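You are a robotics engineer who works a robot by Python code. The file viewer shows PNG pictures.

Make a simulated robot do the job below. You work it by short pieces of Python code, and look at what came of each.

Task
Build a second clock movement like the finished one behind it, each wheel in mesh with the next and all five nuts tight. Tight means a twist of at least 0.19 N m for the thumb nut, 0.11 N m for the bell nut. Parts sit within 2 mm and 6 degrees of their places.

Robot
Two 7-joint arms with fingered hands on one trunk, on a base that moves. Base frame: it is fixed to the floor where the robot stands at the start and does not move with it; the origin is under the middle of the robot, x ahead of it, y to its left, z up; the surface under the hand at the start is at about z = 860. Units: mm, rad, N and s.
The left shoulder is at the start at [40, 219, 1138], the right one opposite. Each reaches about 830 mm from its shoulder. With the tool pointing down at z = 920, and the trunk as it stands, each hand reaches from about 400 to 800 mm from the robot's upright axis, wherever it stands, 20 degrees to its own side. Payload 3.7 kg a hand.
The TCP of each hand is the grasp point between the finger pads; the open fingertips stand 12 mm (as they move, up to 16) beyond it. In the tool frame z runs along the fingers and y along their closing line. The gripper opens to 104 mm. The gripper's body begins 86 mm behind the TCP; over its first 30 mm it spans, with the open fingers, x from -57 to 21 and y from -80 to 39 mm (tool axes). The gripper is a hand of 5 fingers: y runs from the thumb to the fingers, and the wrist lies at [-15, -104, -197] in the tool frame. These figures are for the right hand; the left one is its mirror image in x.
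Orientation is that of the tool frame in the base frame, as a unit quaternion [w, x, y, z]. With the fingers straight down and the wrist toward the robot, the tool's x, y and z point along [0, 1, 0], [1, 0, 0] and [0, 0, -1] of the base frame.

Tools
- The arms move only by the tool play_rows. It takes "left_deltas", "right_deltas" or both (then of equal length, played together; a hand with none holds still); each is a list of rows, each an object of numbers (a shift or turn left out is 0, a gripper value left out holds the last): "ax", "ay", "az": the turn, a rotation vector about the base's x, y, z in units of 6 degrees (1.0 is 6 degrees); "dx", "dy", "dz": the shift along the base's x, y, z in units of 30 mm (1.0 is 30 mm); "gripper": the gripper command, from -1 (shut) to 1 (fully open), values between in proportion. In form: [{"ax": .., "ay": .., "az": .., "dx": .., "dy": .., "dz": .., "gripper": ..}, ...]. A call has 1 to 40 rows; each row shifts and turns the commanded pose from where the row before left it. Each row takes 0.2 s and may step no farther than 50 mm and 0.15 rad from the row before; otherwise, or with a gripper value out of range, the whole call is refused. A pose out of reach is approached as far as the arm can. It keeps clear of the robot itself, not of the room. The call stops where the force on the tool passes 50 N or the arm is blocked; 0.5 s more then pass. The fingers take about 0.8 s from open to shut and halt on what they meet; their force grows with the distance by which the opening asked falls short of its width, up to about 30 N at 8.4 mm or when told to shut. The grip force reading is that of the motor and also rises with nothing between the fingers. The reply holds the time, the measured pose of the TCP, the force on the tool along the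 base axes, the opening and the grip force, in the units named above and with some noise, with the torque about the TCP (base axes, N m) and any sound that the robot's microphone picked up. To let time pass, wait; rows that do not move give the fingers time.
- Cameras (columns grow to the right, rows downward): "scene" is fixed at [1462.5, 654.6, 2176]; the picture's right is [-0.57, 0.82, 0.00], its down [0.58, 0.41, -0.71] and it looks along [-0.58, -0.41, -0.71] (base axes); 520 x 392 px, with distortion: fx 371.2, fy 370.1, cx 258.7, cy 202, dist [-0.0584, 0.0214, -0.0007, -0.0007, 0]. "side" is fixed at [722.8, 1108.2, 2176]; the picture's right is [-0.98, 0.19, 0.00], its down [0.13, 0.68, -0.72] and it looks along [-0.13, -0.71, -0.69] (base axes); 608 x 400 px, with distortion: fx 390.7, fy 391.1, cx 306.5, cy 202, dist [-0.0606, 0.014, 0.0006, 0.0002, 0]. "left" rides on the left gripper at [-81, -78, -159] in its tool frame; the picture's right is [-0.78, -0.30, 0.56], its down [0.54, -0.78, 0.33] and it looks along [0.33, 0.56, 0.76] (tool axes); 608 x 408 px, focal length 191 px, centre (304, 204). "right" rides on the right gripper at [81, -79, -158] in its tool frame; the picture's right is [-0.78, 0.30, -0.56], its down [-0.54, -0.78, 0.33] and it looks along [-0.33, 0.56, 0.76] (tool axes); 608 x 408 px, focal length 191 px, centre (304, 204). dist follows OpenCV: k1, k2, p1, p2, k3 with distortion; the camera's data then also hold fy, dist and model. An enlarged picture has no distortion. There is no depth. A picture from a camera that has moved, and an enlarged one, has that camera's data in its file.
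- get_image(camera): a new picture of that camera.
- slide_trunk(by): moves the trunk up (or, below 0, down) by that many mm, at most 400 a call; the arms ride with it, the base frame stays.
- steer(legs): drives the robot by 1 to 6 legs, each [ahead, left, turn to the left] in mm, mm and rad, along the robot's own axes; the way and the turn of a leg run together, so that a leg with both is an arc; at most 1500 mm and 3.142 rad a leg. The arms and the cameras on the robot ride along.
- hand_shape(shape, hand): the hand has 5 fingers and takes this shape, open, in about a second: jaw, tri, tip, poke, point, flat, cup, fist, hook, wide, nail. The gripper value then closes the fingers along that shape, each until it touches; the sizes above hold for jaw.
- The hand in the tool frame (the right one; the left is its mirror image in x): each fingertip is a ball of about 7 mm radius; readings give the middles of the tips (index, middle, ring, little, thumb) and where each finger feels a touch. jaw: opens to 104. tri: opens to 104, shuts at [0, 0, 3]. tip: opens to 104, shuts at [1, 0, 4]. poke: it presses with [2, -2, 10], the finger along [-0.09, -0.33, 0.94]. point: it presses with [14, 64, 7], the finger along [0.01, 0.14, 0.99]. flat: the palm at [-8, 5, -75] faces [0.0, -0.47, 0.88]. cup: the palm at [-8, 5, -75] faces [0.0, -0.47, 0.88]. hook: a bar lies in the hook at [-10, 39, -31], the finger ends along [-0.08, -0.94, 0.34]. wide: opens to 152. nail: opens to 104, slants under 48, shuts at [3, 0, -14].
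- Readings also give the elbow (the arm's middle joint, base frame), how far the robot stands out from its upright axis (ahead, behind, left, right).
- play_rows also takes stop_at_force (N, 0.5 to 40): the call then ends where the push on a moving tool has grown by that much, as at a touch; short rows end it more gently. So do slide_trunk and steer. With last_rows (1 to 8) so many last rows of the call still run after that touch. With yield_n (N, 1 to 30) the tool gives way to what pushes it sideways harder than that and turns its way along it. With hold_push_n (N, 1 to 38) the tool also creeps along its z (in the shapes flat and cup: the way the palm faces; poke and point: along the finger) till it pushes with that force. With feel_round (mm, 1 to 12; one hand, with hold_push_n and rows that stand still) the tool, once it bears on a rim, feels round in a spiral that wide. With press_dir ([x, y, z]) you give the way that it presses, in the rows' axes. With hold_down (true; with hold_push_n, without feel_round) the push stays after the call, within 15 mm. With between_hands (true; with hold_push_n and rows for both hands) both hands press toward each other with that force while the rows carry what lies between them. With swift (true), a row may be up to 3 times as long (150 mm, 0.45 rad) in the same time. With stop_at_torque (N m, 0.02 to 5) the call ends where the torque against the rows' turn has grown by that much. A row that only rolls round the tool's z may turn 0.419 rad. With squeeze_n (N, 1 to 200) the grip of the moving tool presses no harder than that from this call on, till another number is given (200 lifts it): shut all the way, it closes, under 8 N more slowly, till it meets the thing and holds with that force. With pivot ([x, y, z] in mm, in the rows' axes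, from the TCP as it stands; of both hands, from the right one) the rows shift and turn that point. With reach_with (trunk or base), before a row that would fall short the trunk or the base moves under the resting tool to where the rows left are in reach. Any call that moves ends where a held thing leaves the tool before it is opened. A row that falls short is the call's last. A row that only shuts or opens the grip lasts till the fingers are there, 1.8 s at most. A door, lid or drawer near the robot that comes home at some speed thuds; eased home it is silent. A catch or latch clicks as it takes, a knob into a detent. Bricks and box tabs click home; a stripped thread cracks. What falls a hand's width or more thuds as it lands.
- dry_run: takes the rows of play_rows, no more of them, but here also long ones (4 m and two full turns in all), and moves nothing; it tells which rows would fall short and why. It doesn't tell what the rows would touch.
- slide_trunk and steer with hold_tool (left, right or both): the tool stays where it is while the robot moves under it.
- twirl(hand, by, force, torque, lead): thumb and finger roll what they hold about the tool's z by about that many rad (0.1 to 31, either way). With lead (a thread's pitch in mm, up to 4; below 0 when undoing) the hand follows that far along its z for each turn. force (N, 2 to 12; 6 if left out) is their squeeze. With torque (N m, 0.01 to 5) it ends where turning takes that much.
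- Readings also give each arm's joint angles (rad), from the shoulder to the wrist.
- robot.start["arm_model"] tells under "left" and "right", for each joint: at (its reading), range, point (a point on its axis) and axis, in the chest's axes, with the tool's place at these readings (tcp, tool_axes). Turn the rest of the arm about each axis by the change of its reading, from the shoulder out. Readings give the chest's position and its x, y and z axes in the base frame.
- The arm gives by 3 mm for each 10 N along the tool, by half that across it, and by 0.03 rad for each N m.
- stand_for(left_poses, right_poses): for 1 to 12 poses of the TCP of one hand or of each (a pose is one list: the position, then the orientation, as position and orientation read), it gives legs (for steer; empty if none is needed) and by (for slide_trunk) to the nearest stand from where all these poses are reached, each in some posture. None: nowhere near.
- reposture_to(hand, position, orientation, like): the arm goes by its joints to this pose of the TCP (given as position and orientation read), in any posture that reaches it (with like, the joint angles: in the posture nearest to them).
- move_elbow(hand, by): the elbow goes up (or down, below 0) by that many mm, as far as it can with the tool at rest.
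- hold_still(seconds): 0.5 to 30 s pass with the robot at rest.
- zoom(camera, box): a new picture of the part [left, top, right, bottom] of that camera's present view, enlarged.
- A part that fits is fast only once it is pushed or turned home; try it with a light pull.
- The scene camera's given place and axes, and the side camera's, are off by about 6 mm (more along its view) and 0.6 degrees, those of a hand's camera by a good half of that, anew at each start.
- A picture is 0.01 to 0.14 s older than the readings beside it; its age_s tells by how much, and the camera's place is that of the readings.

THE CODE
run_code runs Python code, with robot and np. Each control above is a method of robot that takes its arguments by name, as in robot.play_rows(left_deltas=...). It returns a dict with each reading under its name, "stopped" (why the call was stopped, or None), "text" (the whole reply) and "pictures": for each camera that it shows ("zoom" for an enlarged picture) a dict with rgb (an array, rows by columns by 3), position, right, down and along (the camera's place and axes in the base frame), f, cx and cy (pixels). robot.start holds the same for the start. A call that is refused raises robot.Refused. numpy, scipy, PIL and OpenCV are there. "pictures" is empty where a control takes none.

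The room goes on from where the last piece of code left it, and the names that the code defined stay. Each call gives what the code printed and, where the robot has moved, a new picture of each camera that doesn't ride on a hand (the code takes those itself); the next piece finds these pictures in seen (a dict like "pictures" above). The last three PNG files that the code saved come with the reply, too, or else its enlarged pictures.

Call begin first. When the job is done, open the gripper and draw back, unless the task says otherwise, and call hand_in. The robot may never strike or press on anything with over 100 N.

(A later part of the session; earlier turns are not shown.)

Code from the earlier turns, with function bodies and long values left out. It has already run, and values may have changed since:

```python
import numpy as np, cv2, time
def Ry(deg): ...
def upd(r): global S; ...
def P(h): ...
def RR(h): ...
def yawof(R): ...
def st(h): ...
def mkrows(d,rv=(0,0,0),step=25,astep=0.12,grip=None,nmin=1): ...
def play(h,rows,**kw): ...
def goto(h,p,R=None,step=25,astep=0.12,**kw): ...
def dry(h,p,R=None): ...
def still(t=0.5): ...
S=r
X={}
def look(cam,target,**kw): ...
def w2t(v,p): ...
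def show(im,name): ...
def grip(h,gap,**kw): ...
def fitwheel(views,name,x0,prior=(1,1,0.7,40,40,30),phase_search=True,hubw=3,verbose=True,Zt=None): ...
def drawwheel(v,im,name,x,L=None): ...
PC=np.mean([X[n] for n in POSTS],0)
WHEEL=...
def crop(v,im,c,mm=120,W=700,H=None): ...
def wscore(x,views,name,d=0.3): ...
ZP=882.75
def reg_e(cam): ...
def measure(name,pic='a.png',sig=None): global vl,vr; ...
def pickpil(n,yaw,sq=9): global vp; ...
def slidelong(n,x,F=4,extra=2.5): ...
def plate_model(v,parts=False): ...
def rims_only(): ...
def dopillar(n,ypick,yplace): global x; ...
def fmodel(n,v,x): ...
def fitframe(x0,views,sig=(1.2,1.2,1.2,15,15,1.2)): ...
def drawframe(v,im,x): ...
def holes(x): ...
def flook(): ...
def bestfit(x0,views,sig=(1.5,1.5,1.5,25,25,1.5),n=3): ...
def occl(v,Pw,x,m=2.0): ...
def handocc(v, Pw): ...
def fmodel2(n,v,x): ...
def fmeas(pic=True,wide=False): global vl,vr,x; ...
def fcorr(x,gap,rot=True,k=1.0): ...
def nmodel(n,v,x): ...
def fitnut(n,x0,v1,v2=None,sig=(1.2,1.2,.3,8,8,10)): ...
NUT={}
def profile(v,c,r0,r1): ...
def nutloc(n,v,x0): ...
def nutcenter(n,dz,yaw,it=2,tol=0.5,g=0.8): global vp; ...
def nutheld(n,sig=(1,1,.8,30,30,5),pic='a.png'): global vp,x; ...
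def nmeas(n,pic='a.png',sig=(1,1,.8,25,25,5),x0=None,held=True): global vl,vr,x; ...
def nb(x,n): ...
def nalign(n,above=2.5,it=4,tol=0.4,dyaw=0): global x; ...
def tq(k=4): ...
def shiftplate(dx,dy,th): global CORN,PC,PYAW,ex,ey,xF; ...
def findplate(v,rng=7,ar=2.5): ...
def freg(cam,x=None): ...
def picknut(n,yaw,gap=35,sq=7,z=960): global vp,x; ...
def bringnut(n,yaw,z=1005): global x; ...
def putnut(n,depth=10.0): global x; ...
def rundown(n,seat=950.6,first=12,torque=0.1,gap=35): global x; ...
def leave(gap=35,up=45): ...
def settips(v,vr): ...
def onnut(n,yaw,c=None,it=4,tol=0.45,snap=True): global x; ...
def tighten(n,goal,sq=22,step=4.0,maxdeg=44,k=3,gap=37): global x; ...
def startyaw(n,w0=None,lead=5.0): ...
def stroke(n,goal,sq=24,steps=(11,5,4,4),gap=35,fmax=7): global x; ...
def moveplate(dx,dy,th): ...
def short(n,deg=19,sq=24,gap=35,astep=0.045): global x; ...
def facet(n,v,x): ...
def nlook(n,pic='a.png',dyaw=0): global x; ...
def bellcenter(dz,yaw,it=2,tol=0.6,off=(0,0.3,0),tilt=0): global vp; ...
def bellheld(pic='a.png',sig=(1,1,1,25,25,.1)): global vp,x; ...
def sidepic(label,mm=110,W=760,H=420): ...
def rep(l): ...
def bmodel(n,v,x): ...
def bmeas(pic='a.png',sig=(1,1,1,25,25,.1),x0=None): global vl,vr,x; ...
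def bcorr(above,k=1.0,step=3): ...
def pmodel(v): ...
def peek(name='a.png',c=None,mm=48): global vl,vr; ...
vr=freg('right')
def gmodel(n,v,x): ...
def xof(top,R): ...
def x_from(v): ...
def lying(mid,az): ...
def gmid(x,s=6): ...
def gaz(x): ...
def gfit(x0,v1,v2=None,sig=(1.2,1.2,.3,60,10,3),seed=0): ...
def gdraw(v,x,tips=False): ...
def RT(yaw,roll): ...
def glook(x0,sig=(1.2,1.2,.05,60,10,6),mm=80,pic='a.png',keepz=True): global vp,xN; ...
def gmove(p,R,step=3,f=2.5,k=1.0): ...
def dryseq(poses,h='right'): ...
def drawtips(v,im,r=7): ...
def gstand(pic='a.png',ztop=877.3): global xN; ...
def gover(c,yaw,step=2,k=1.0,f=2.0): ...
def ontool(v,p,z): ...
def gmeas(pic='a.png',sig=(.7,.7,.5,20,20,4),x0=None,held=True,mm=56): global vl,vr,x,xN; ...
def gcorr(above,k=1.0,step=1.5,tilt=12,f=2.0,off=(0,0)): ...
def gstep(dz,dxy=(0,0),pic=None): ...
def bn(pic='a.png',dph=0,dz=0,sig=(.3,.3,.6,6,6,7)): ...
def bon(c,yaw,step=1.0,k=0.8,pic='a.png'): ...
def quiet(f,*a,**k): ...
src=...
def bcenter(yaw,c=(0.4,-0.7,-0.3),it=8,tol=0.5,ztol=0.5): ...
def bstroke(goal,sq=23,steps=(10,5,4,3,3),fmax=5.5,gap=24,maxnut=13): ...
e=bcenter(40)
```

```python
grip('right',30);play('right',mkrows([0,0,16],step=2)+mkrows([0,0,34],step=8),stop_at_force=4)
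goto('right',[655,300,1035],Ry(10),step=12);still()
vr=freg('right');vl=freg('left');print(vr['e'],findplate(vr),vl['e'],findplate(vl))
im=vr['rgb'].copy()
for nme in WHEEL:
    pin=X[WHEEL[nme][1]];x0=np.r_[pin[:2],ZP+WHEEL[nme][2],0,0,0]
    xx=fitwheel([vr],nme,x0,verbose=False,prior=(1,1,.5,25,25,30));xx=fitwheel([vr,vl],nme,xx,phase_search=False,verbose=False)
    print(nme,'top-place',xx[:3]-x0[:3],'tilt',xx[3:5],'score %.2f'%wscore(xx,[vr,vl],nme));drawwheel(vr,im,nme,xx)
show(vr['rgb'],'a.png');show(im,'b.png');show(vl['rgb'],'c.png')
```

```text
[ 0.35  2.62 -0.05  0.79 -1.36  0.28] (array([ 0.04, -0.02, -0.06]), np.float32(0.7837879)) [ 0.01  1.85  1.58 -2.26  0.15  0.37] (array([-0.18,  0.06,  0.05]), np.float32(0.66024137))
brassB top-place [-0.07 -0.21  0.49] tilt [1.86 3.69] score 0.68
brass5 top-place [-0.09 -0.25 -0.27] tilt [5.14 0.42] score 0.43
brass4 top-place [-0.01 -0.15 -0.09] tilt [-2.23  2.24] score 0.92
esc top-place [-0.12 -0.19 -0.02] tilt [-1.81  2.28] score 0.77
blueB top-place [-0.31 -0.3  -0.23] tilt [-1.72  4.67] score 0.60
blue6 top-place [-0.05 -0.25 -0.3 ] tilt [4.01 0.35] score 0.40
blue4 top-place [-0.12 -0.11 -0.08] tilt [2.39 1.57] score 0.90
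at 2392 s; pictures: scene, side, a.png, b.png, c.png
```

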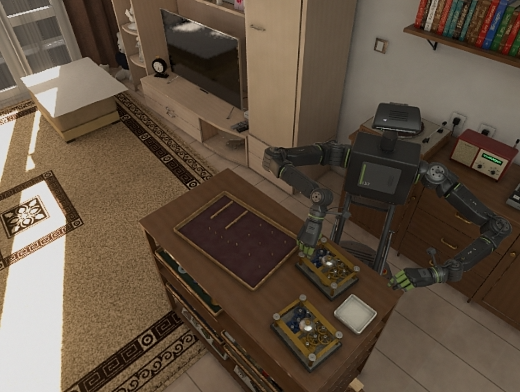

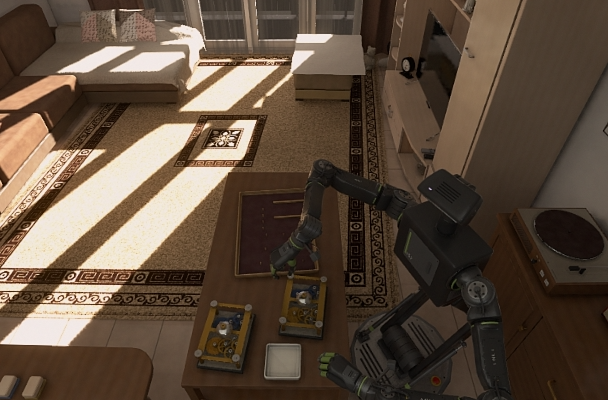

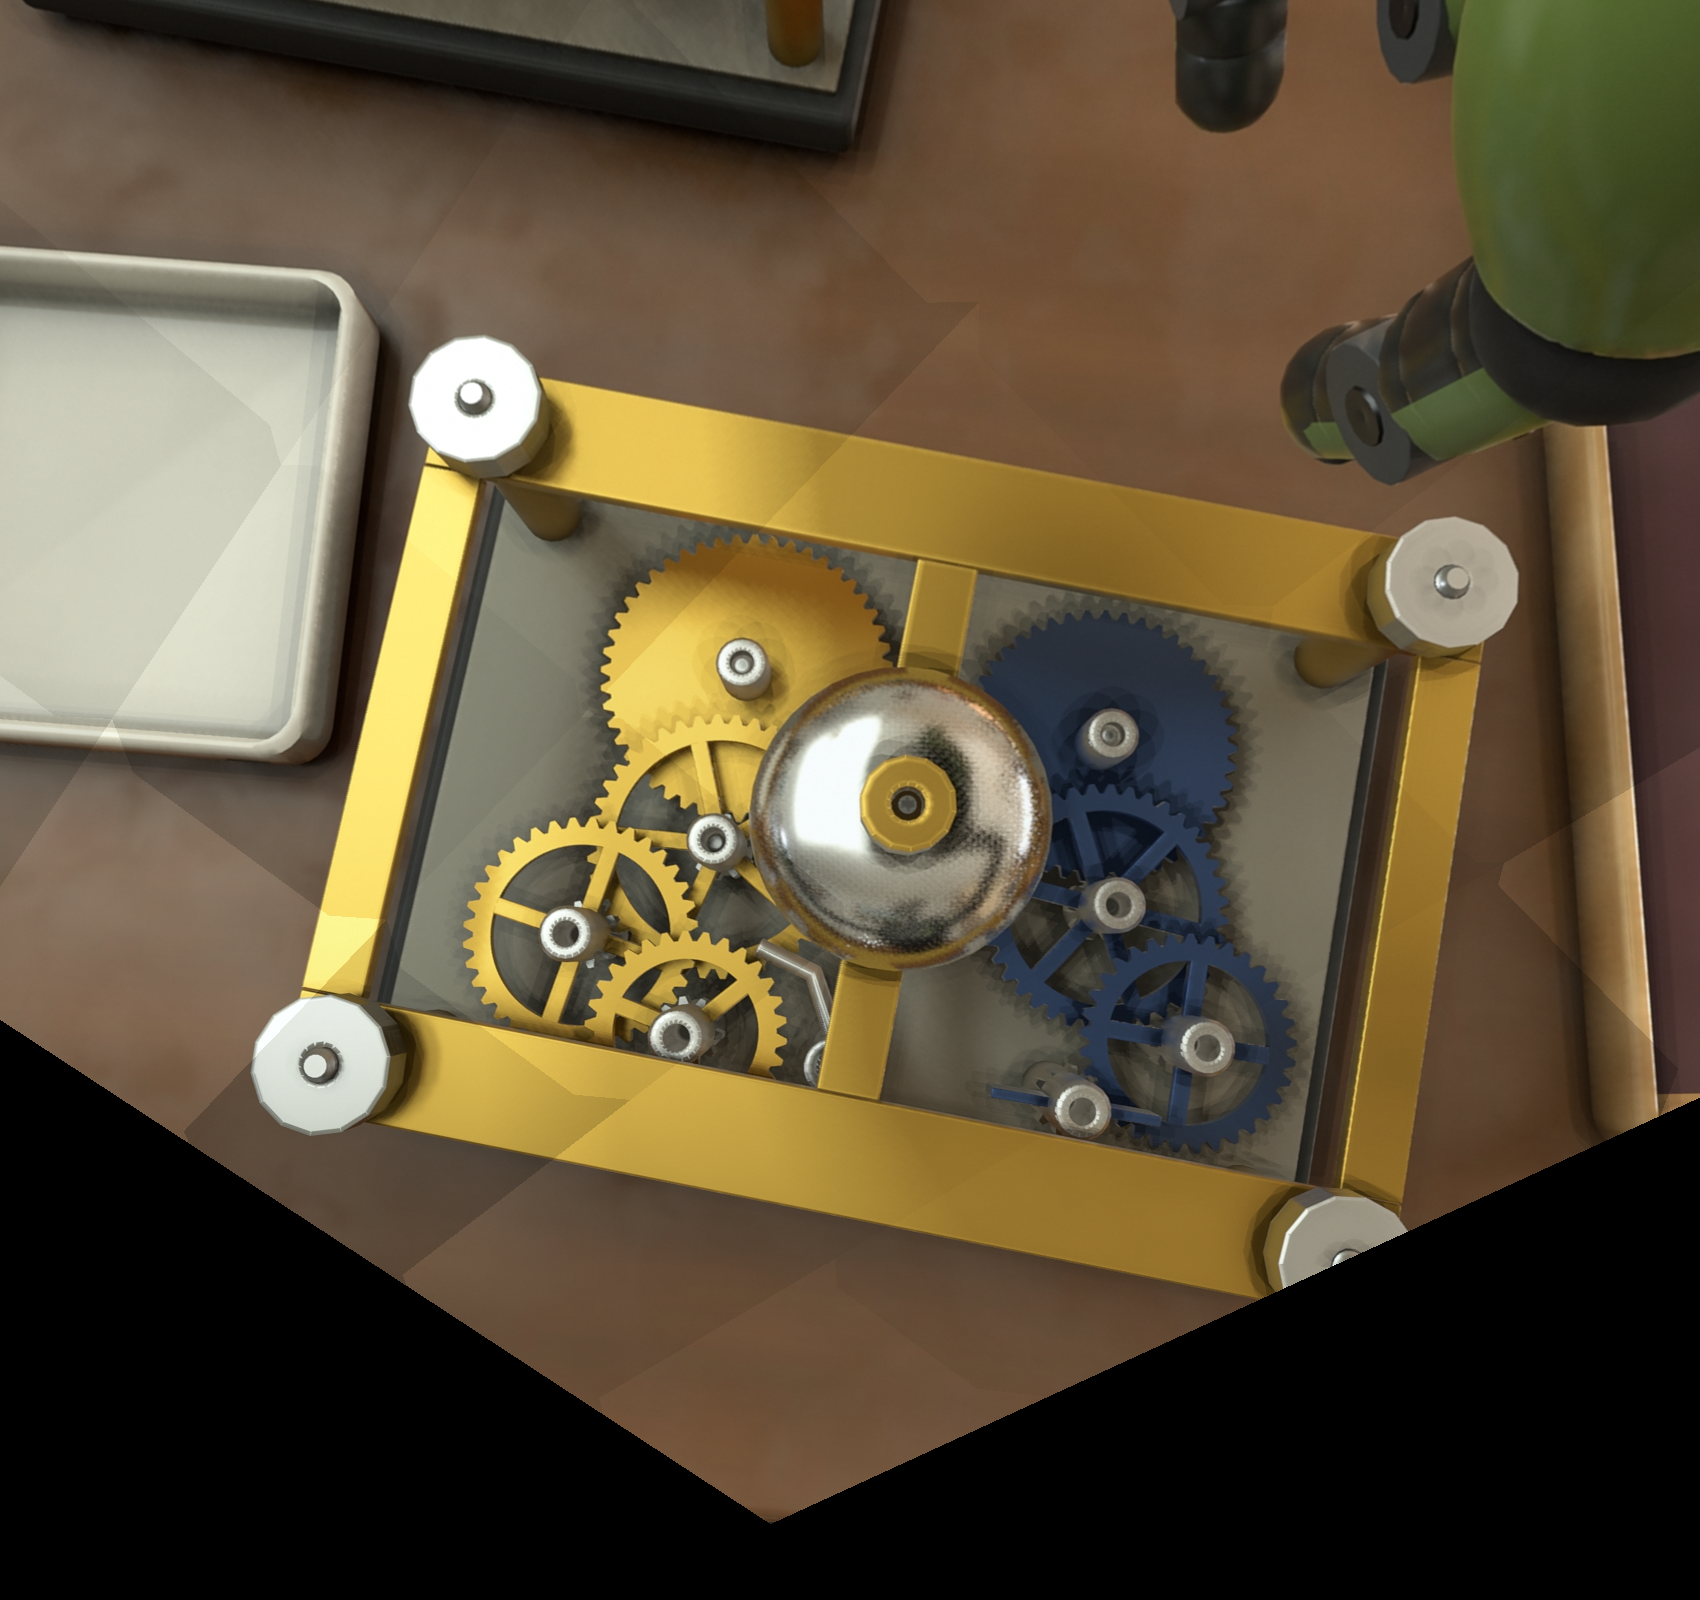

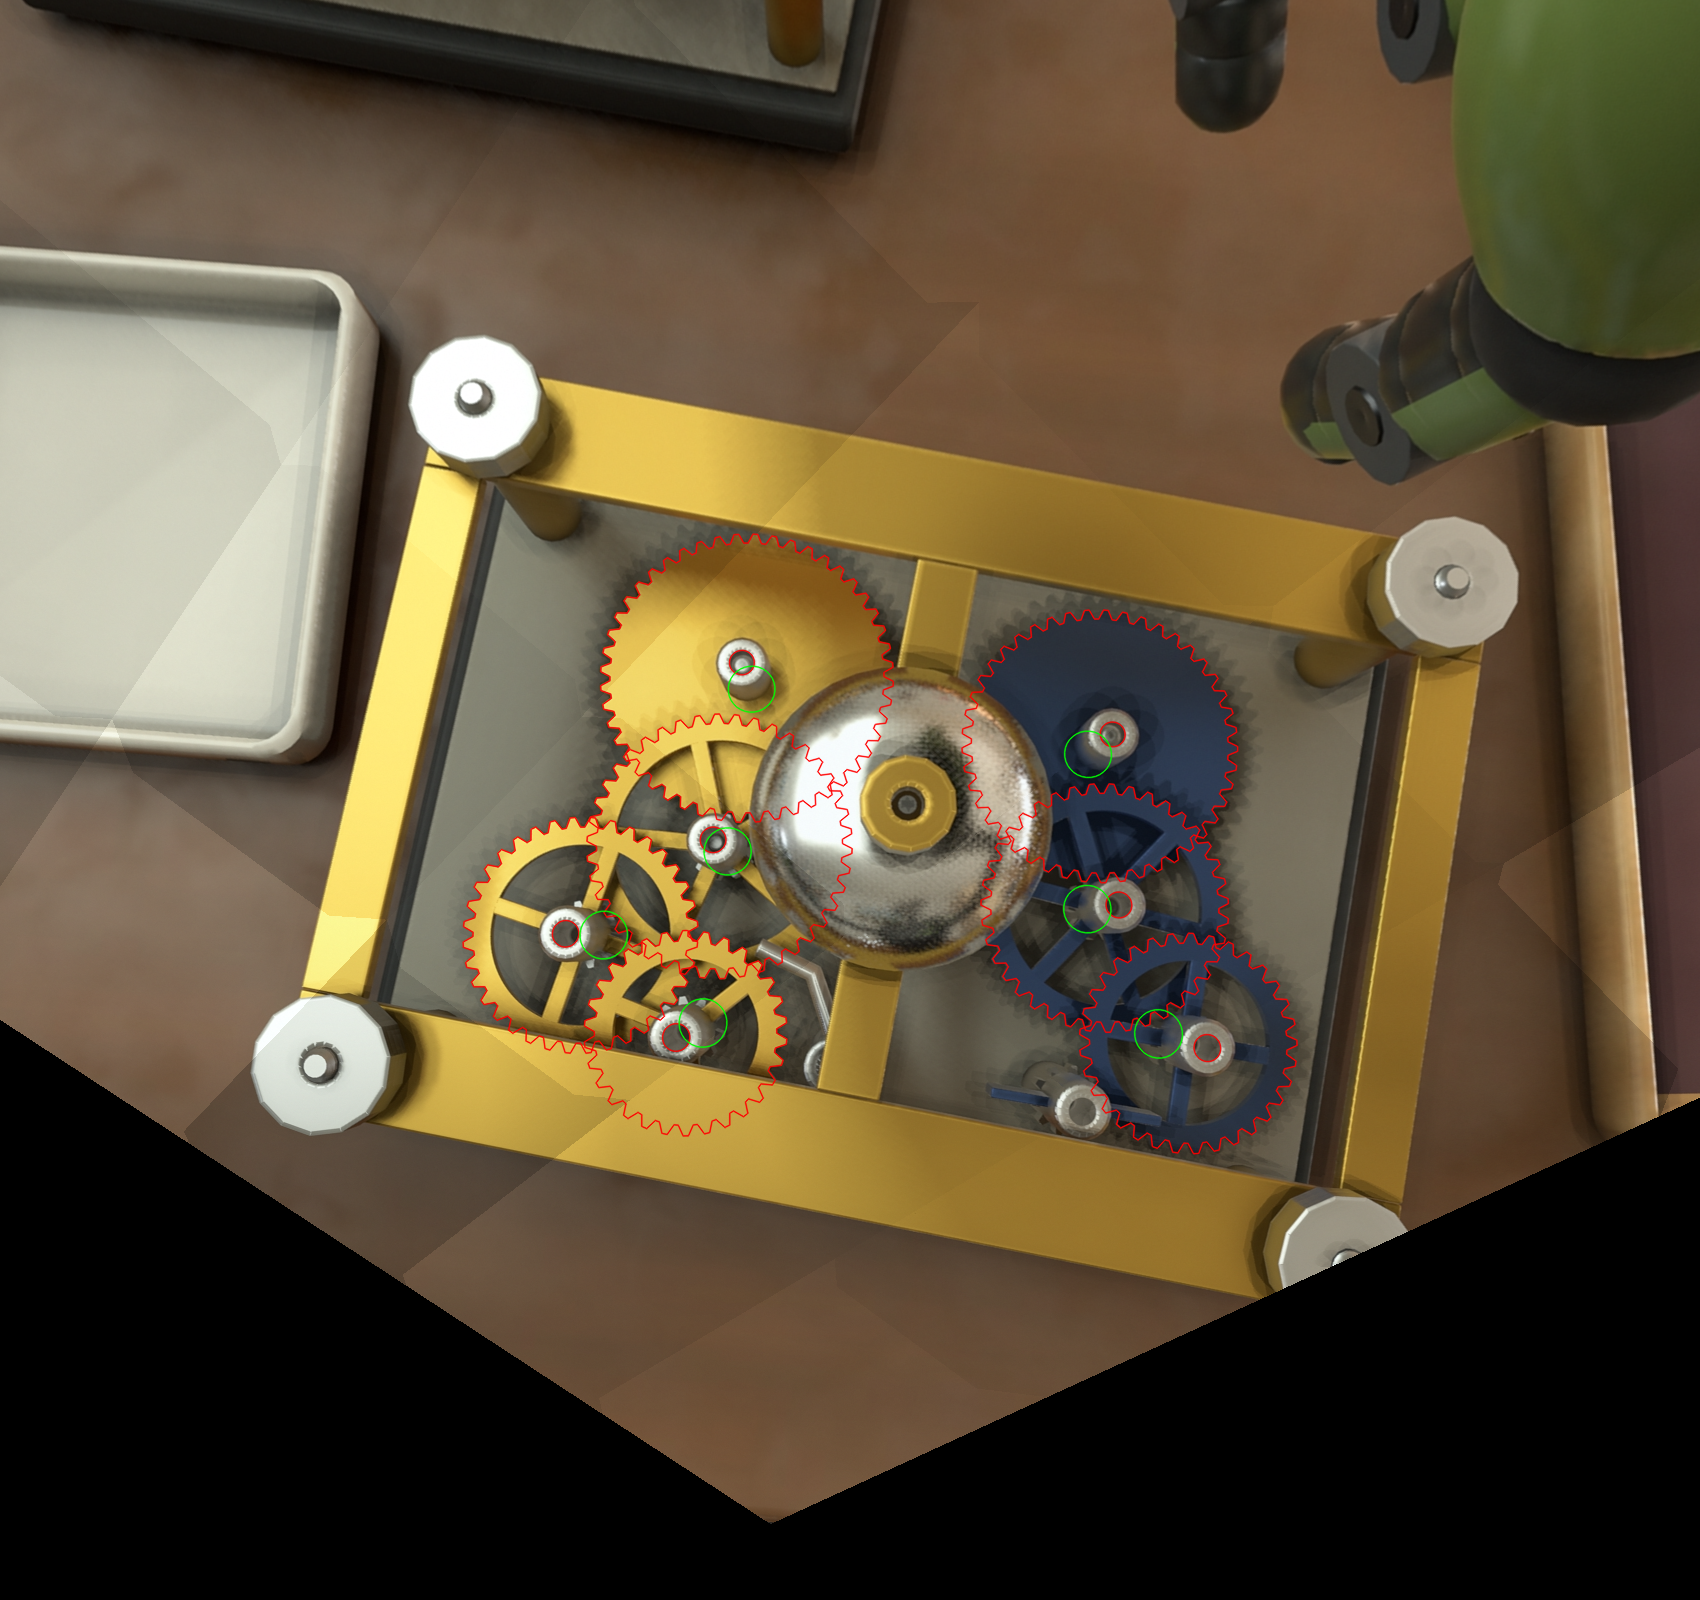

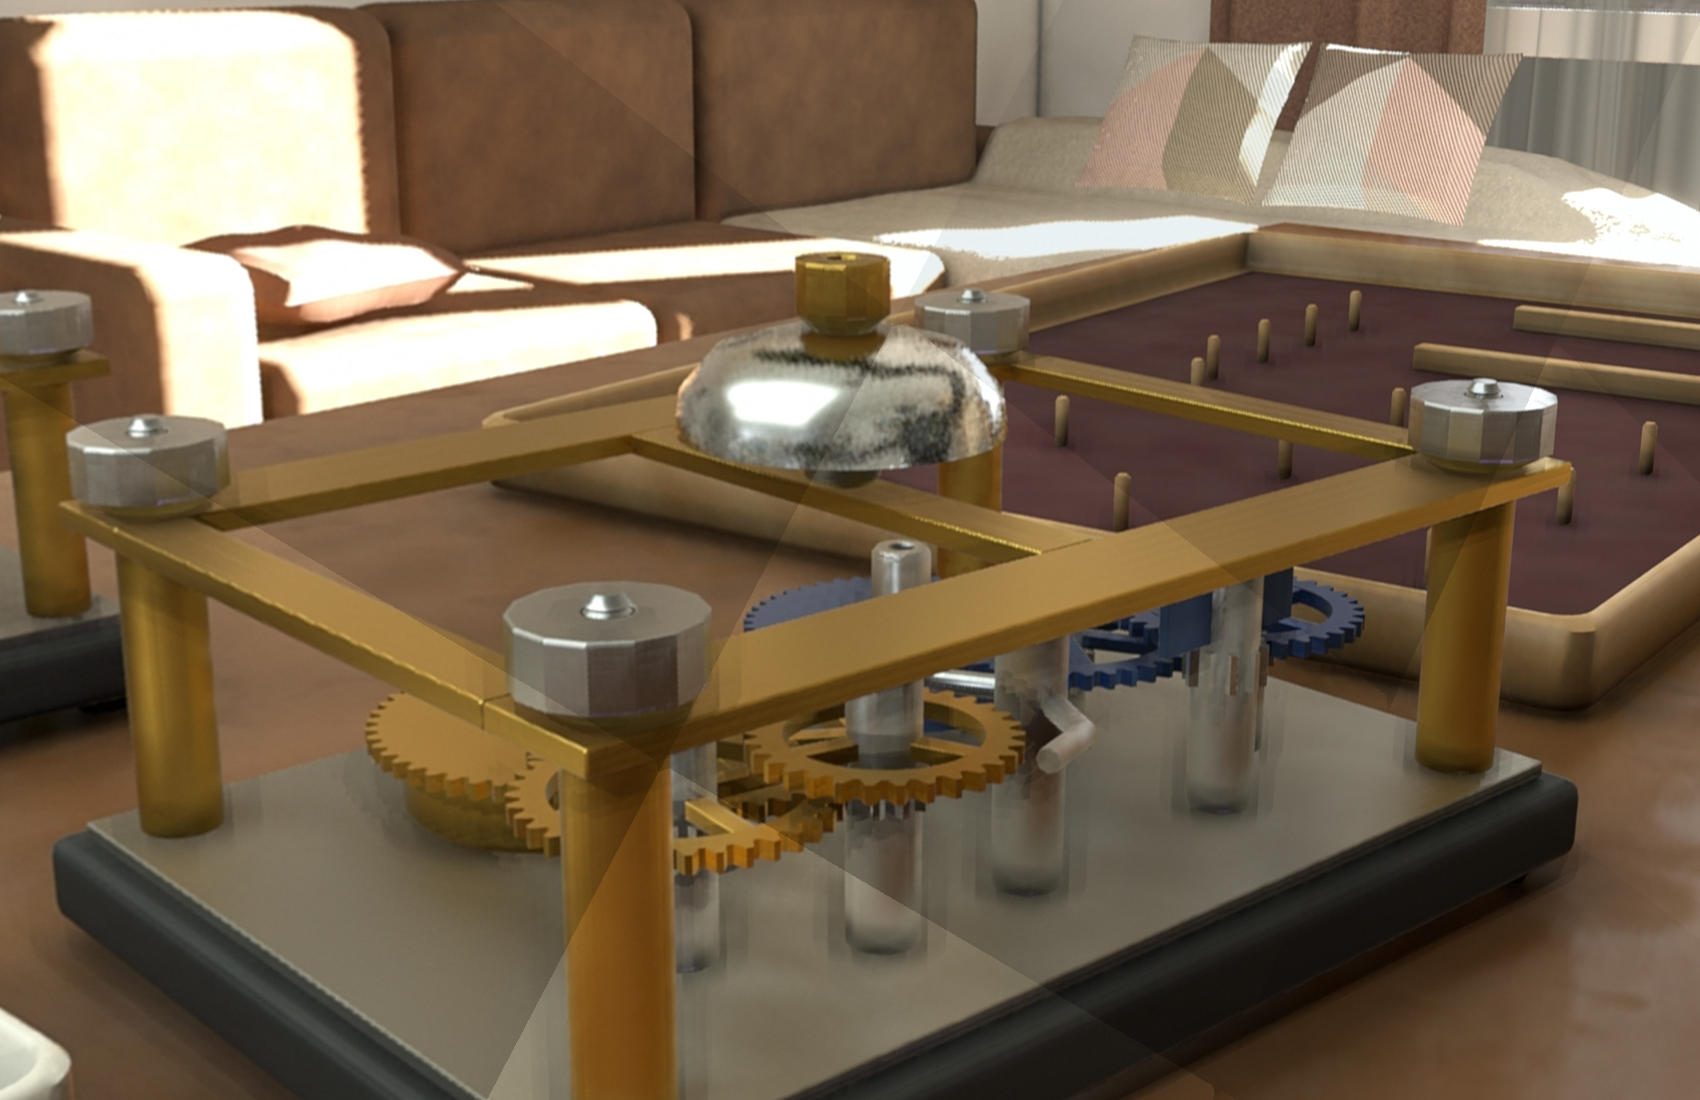

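```python
mine=vr;off=np.r_[X['mbell'][:2]-X['ST'][:2],0];tg=P('right')+off+[0,0,0]
d=dry('right',tg,Ry(10));print(d.split('\n')[0])
if d.startswith('every'):
    goto('right',tg,Ry(10),step=18,stop_at_force=4);still()
vm=look('right',np.r_[PC[0],PC[1]+10,935]+off,mm=330,W=1700,H=1600,maxt=24)
a=crop(mine,mine['rgb'],np.r_[PC[:2],930],230,950,750);b=crop(vm,vm['rgb'],np.r_[PC[:2],930]+off,230,950,750)
show(np.hstack([a,b]),'a.png')
l1=look('left',np.r_[PC[:2],945],mm=150,W=950,H=650);l2=look('left',np.r_[PC[:2],945]+off,mm=150,W=950,H=650);show(np.hstack([l1['rgb'],l2['rgb']]),'b.png')
s1=look('side',np.r_[PC[:2],935],mm=230,W=700,H=800);s2=look('side',np.r_[PC[:2],935]+off,mm=230,W=700,H=800);show(np.hstack([s1['rgb'],s2['rgb']]),'c.png')
```

```text
right hand would fall short: row 5, 6, 7 (row 5: the arm is stretched; short by 7.0 mm and 0.0 rad; no clear posture reaches the last pose from here; it does with the base 200.0 mm ahead and 0.0 to the left; with reach_with the robot looks for a place from which the rows are in reach)
at 2392 s; pictures: scene, side, a.png, b.png, c.png
```

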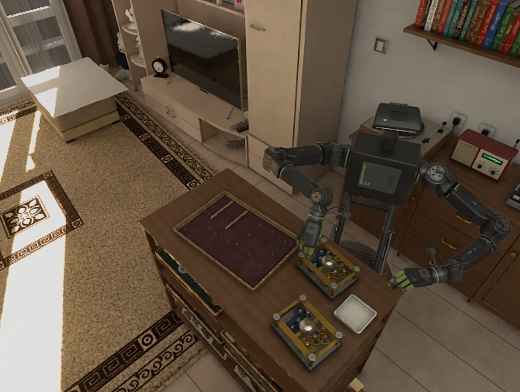

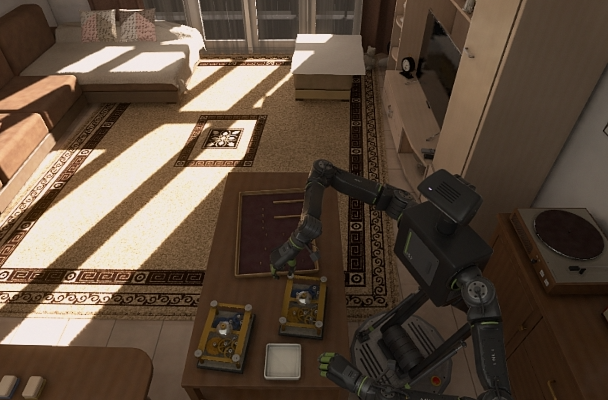

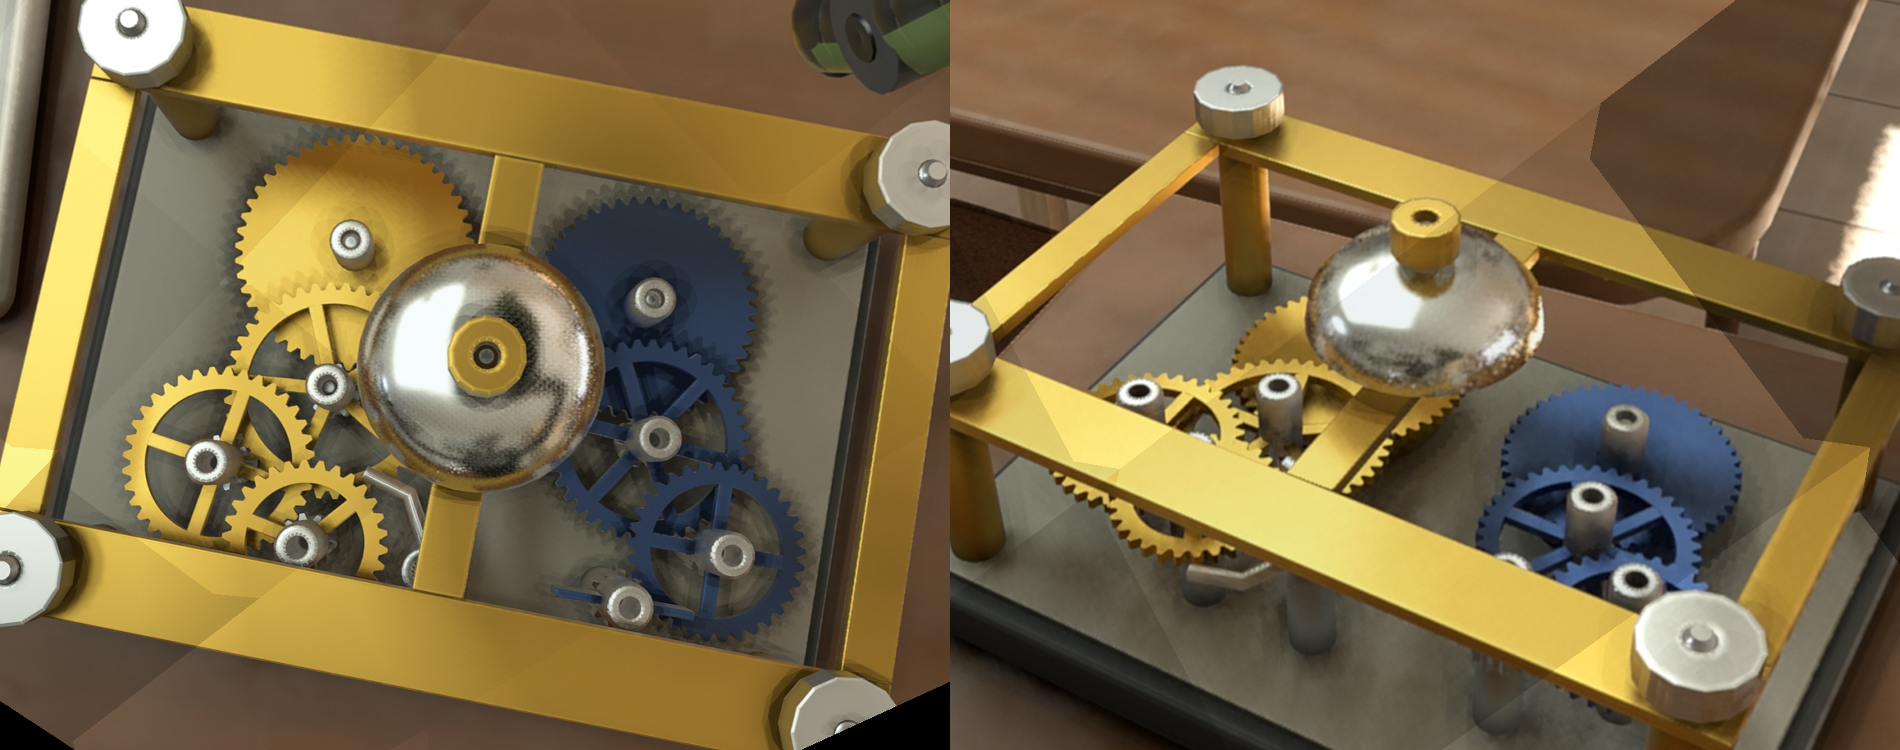

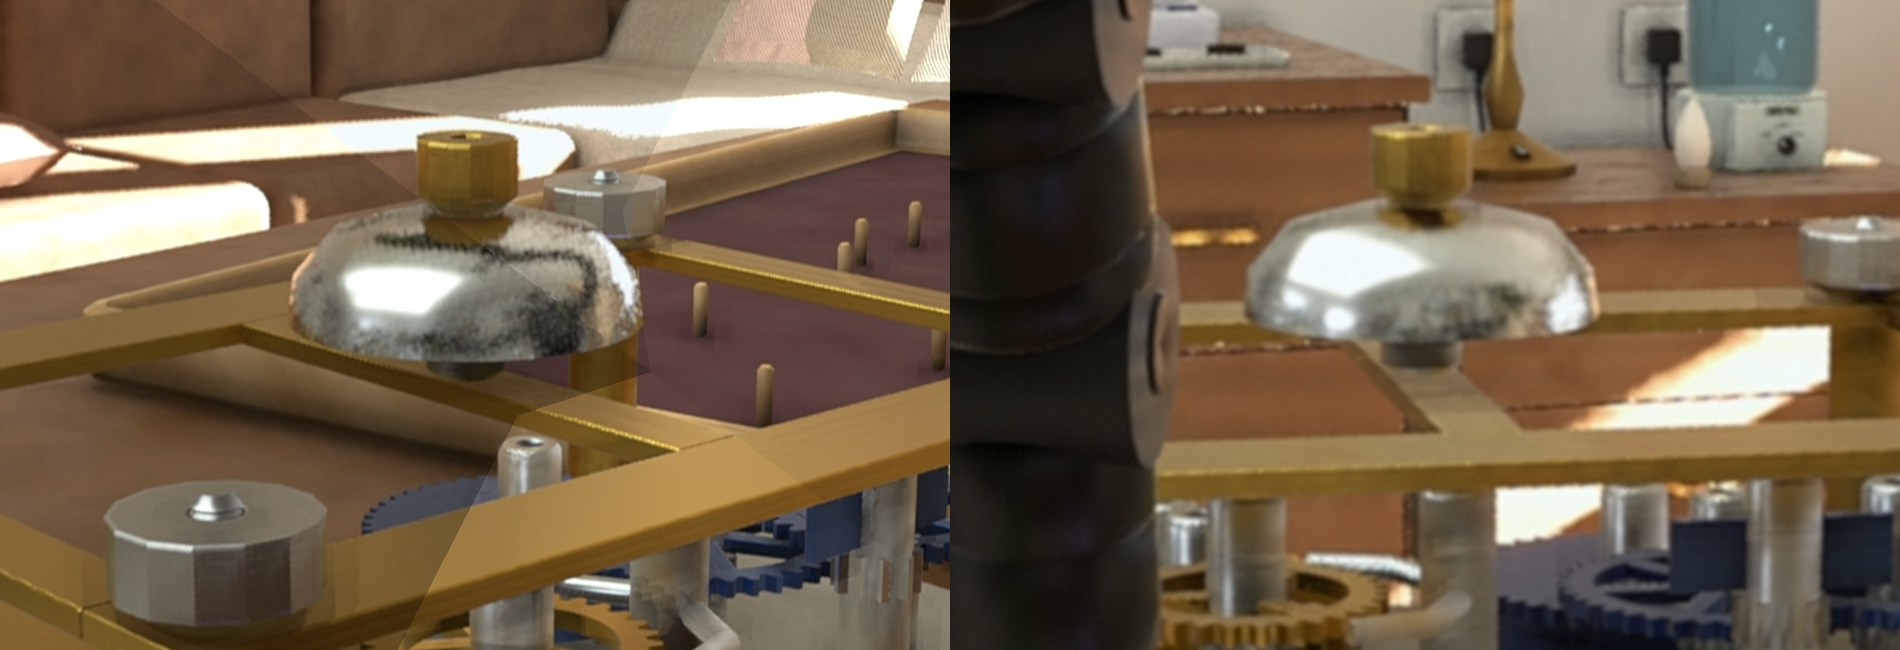

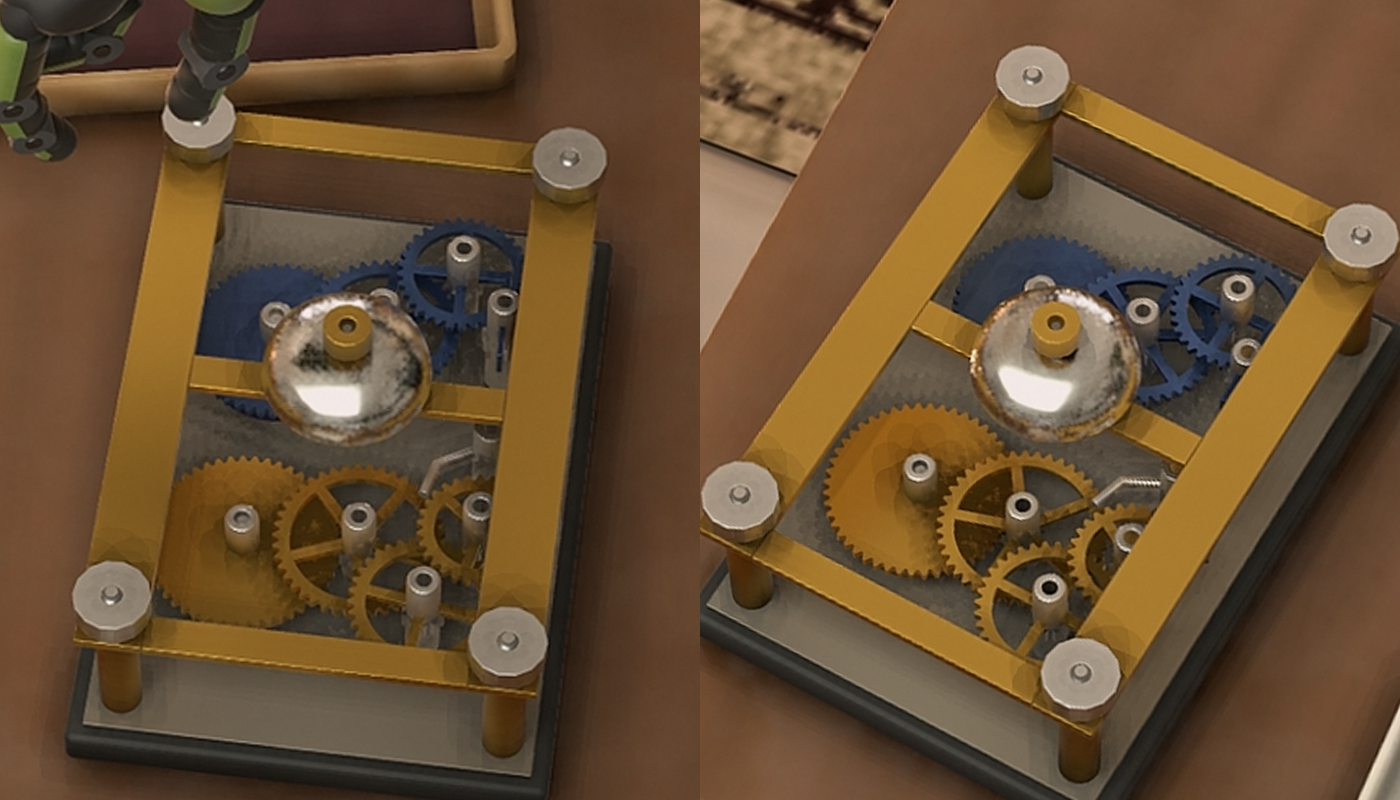

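```python
pr=[560,80,1075];pl=[530,650,1070]
print(dry('right',pr,Ry(0)).split('\n')[0]);print(dry('left',pl).split('\n')[0])
goto('right',P('right')+[0,0,35],step=12,stop_at_force=5);goto('right',pr,Ry(0),step=20,stop_at_force=5)
goto('left',P('left')+[0,0,70],step=12,stop_at_force=5);goto('left',pl,step=15,stop_at_force=5)
upd(robot.play_rows(left_deltas=[{'gripper':1.0}],right_deltas=[{'gripper':1.0}]));still(2.0);st('right');st('left');print(S.get('right_touch'),S.get('left_touch'))
s1=look('scene',[700,280,900],mm=800,W=1000,H=800);s2=look('side',[700,280,900],mm=800,W=1000,H=800);show(np.hstack([s1['rgb'],s2['rgb']]),'a.png')
p0=robot.start['pictures'];show(np.vstack([np.hstack([p0['side']['rgb'],robot.get_image(camera='side')['pictures']['side']['rgb']])]),'b.png')
```

```text
every row is in reach
every row is in reach
right p [ 556.9   80.2 1075.8] yaw -0.1 zaxis [0.004, -0.007, -1.0] F [-0.14, 0.04, 0.02] T [-0.02, 0.03, -0.02] gap 97.0 gf 0.0 t 2418.4
left p [ 529.3  650.2 1070.3] yaw -45.1 zaxis [0.502, -0.493, -0.711] F [-0.1, -0.05, -0.18] T [0.02, 0.01, 0.0] gap 94.3 gf 0.1 t 2418.4
None None
at 2424 s; pictures: scene, side, a.png, b.png
```

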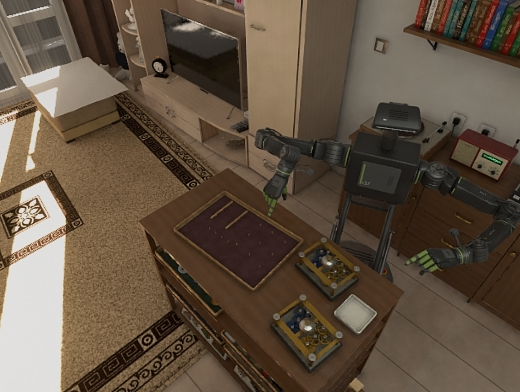

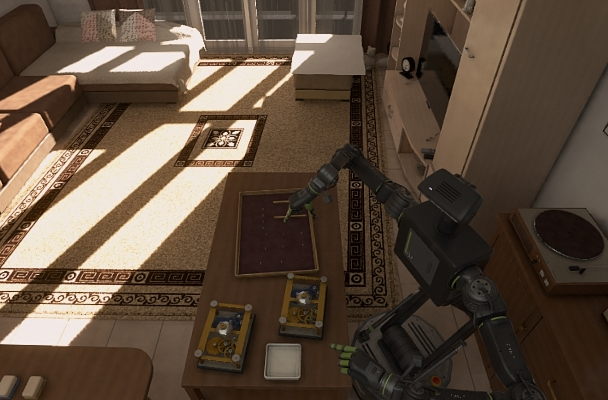

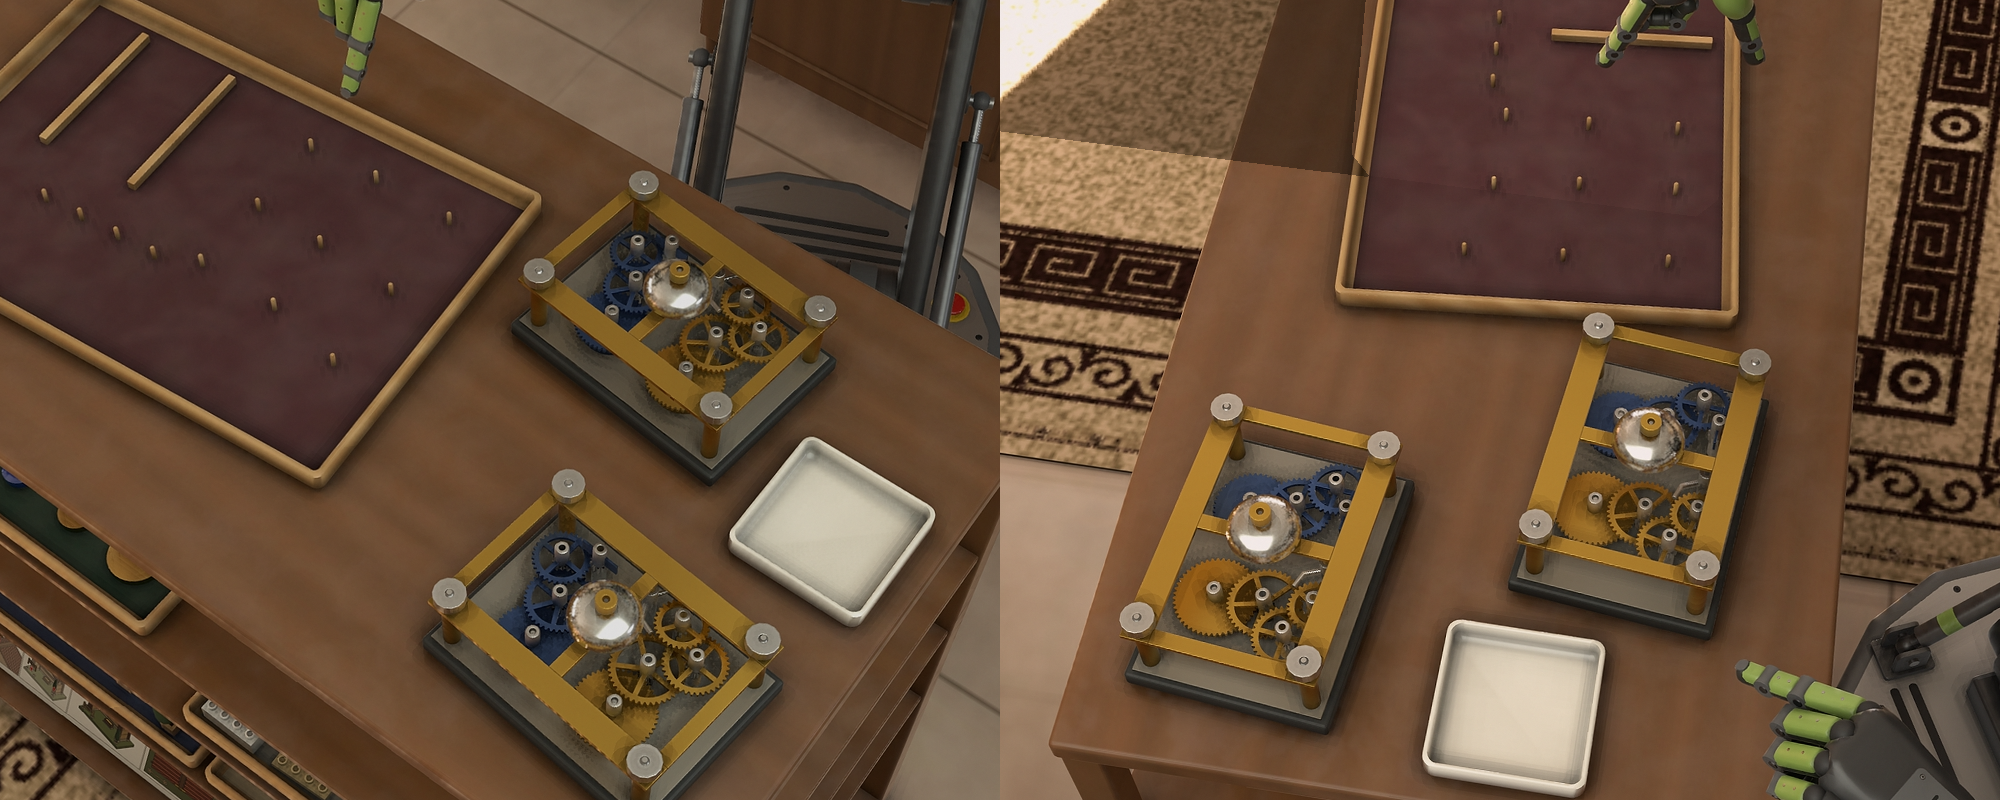

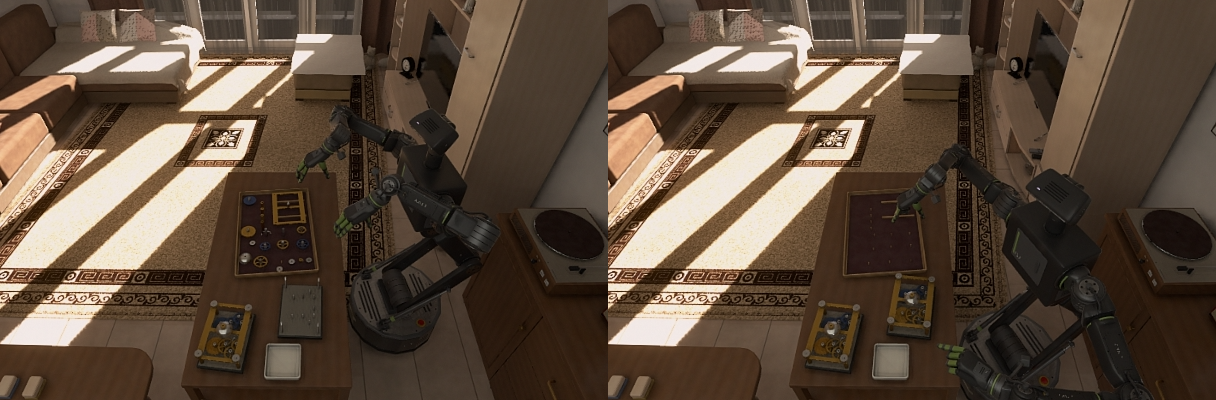

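Request:
hand_in()

```text
Handed in.
```

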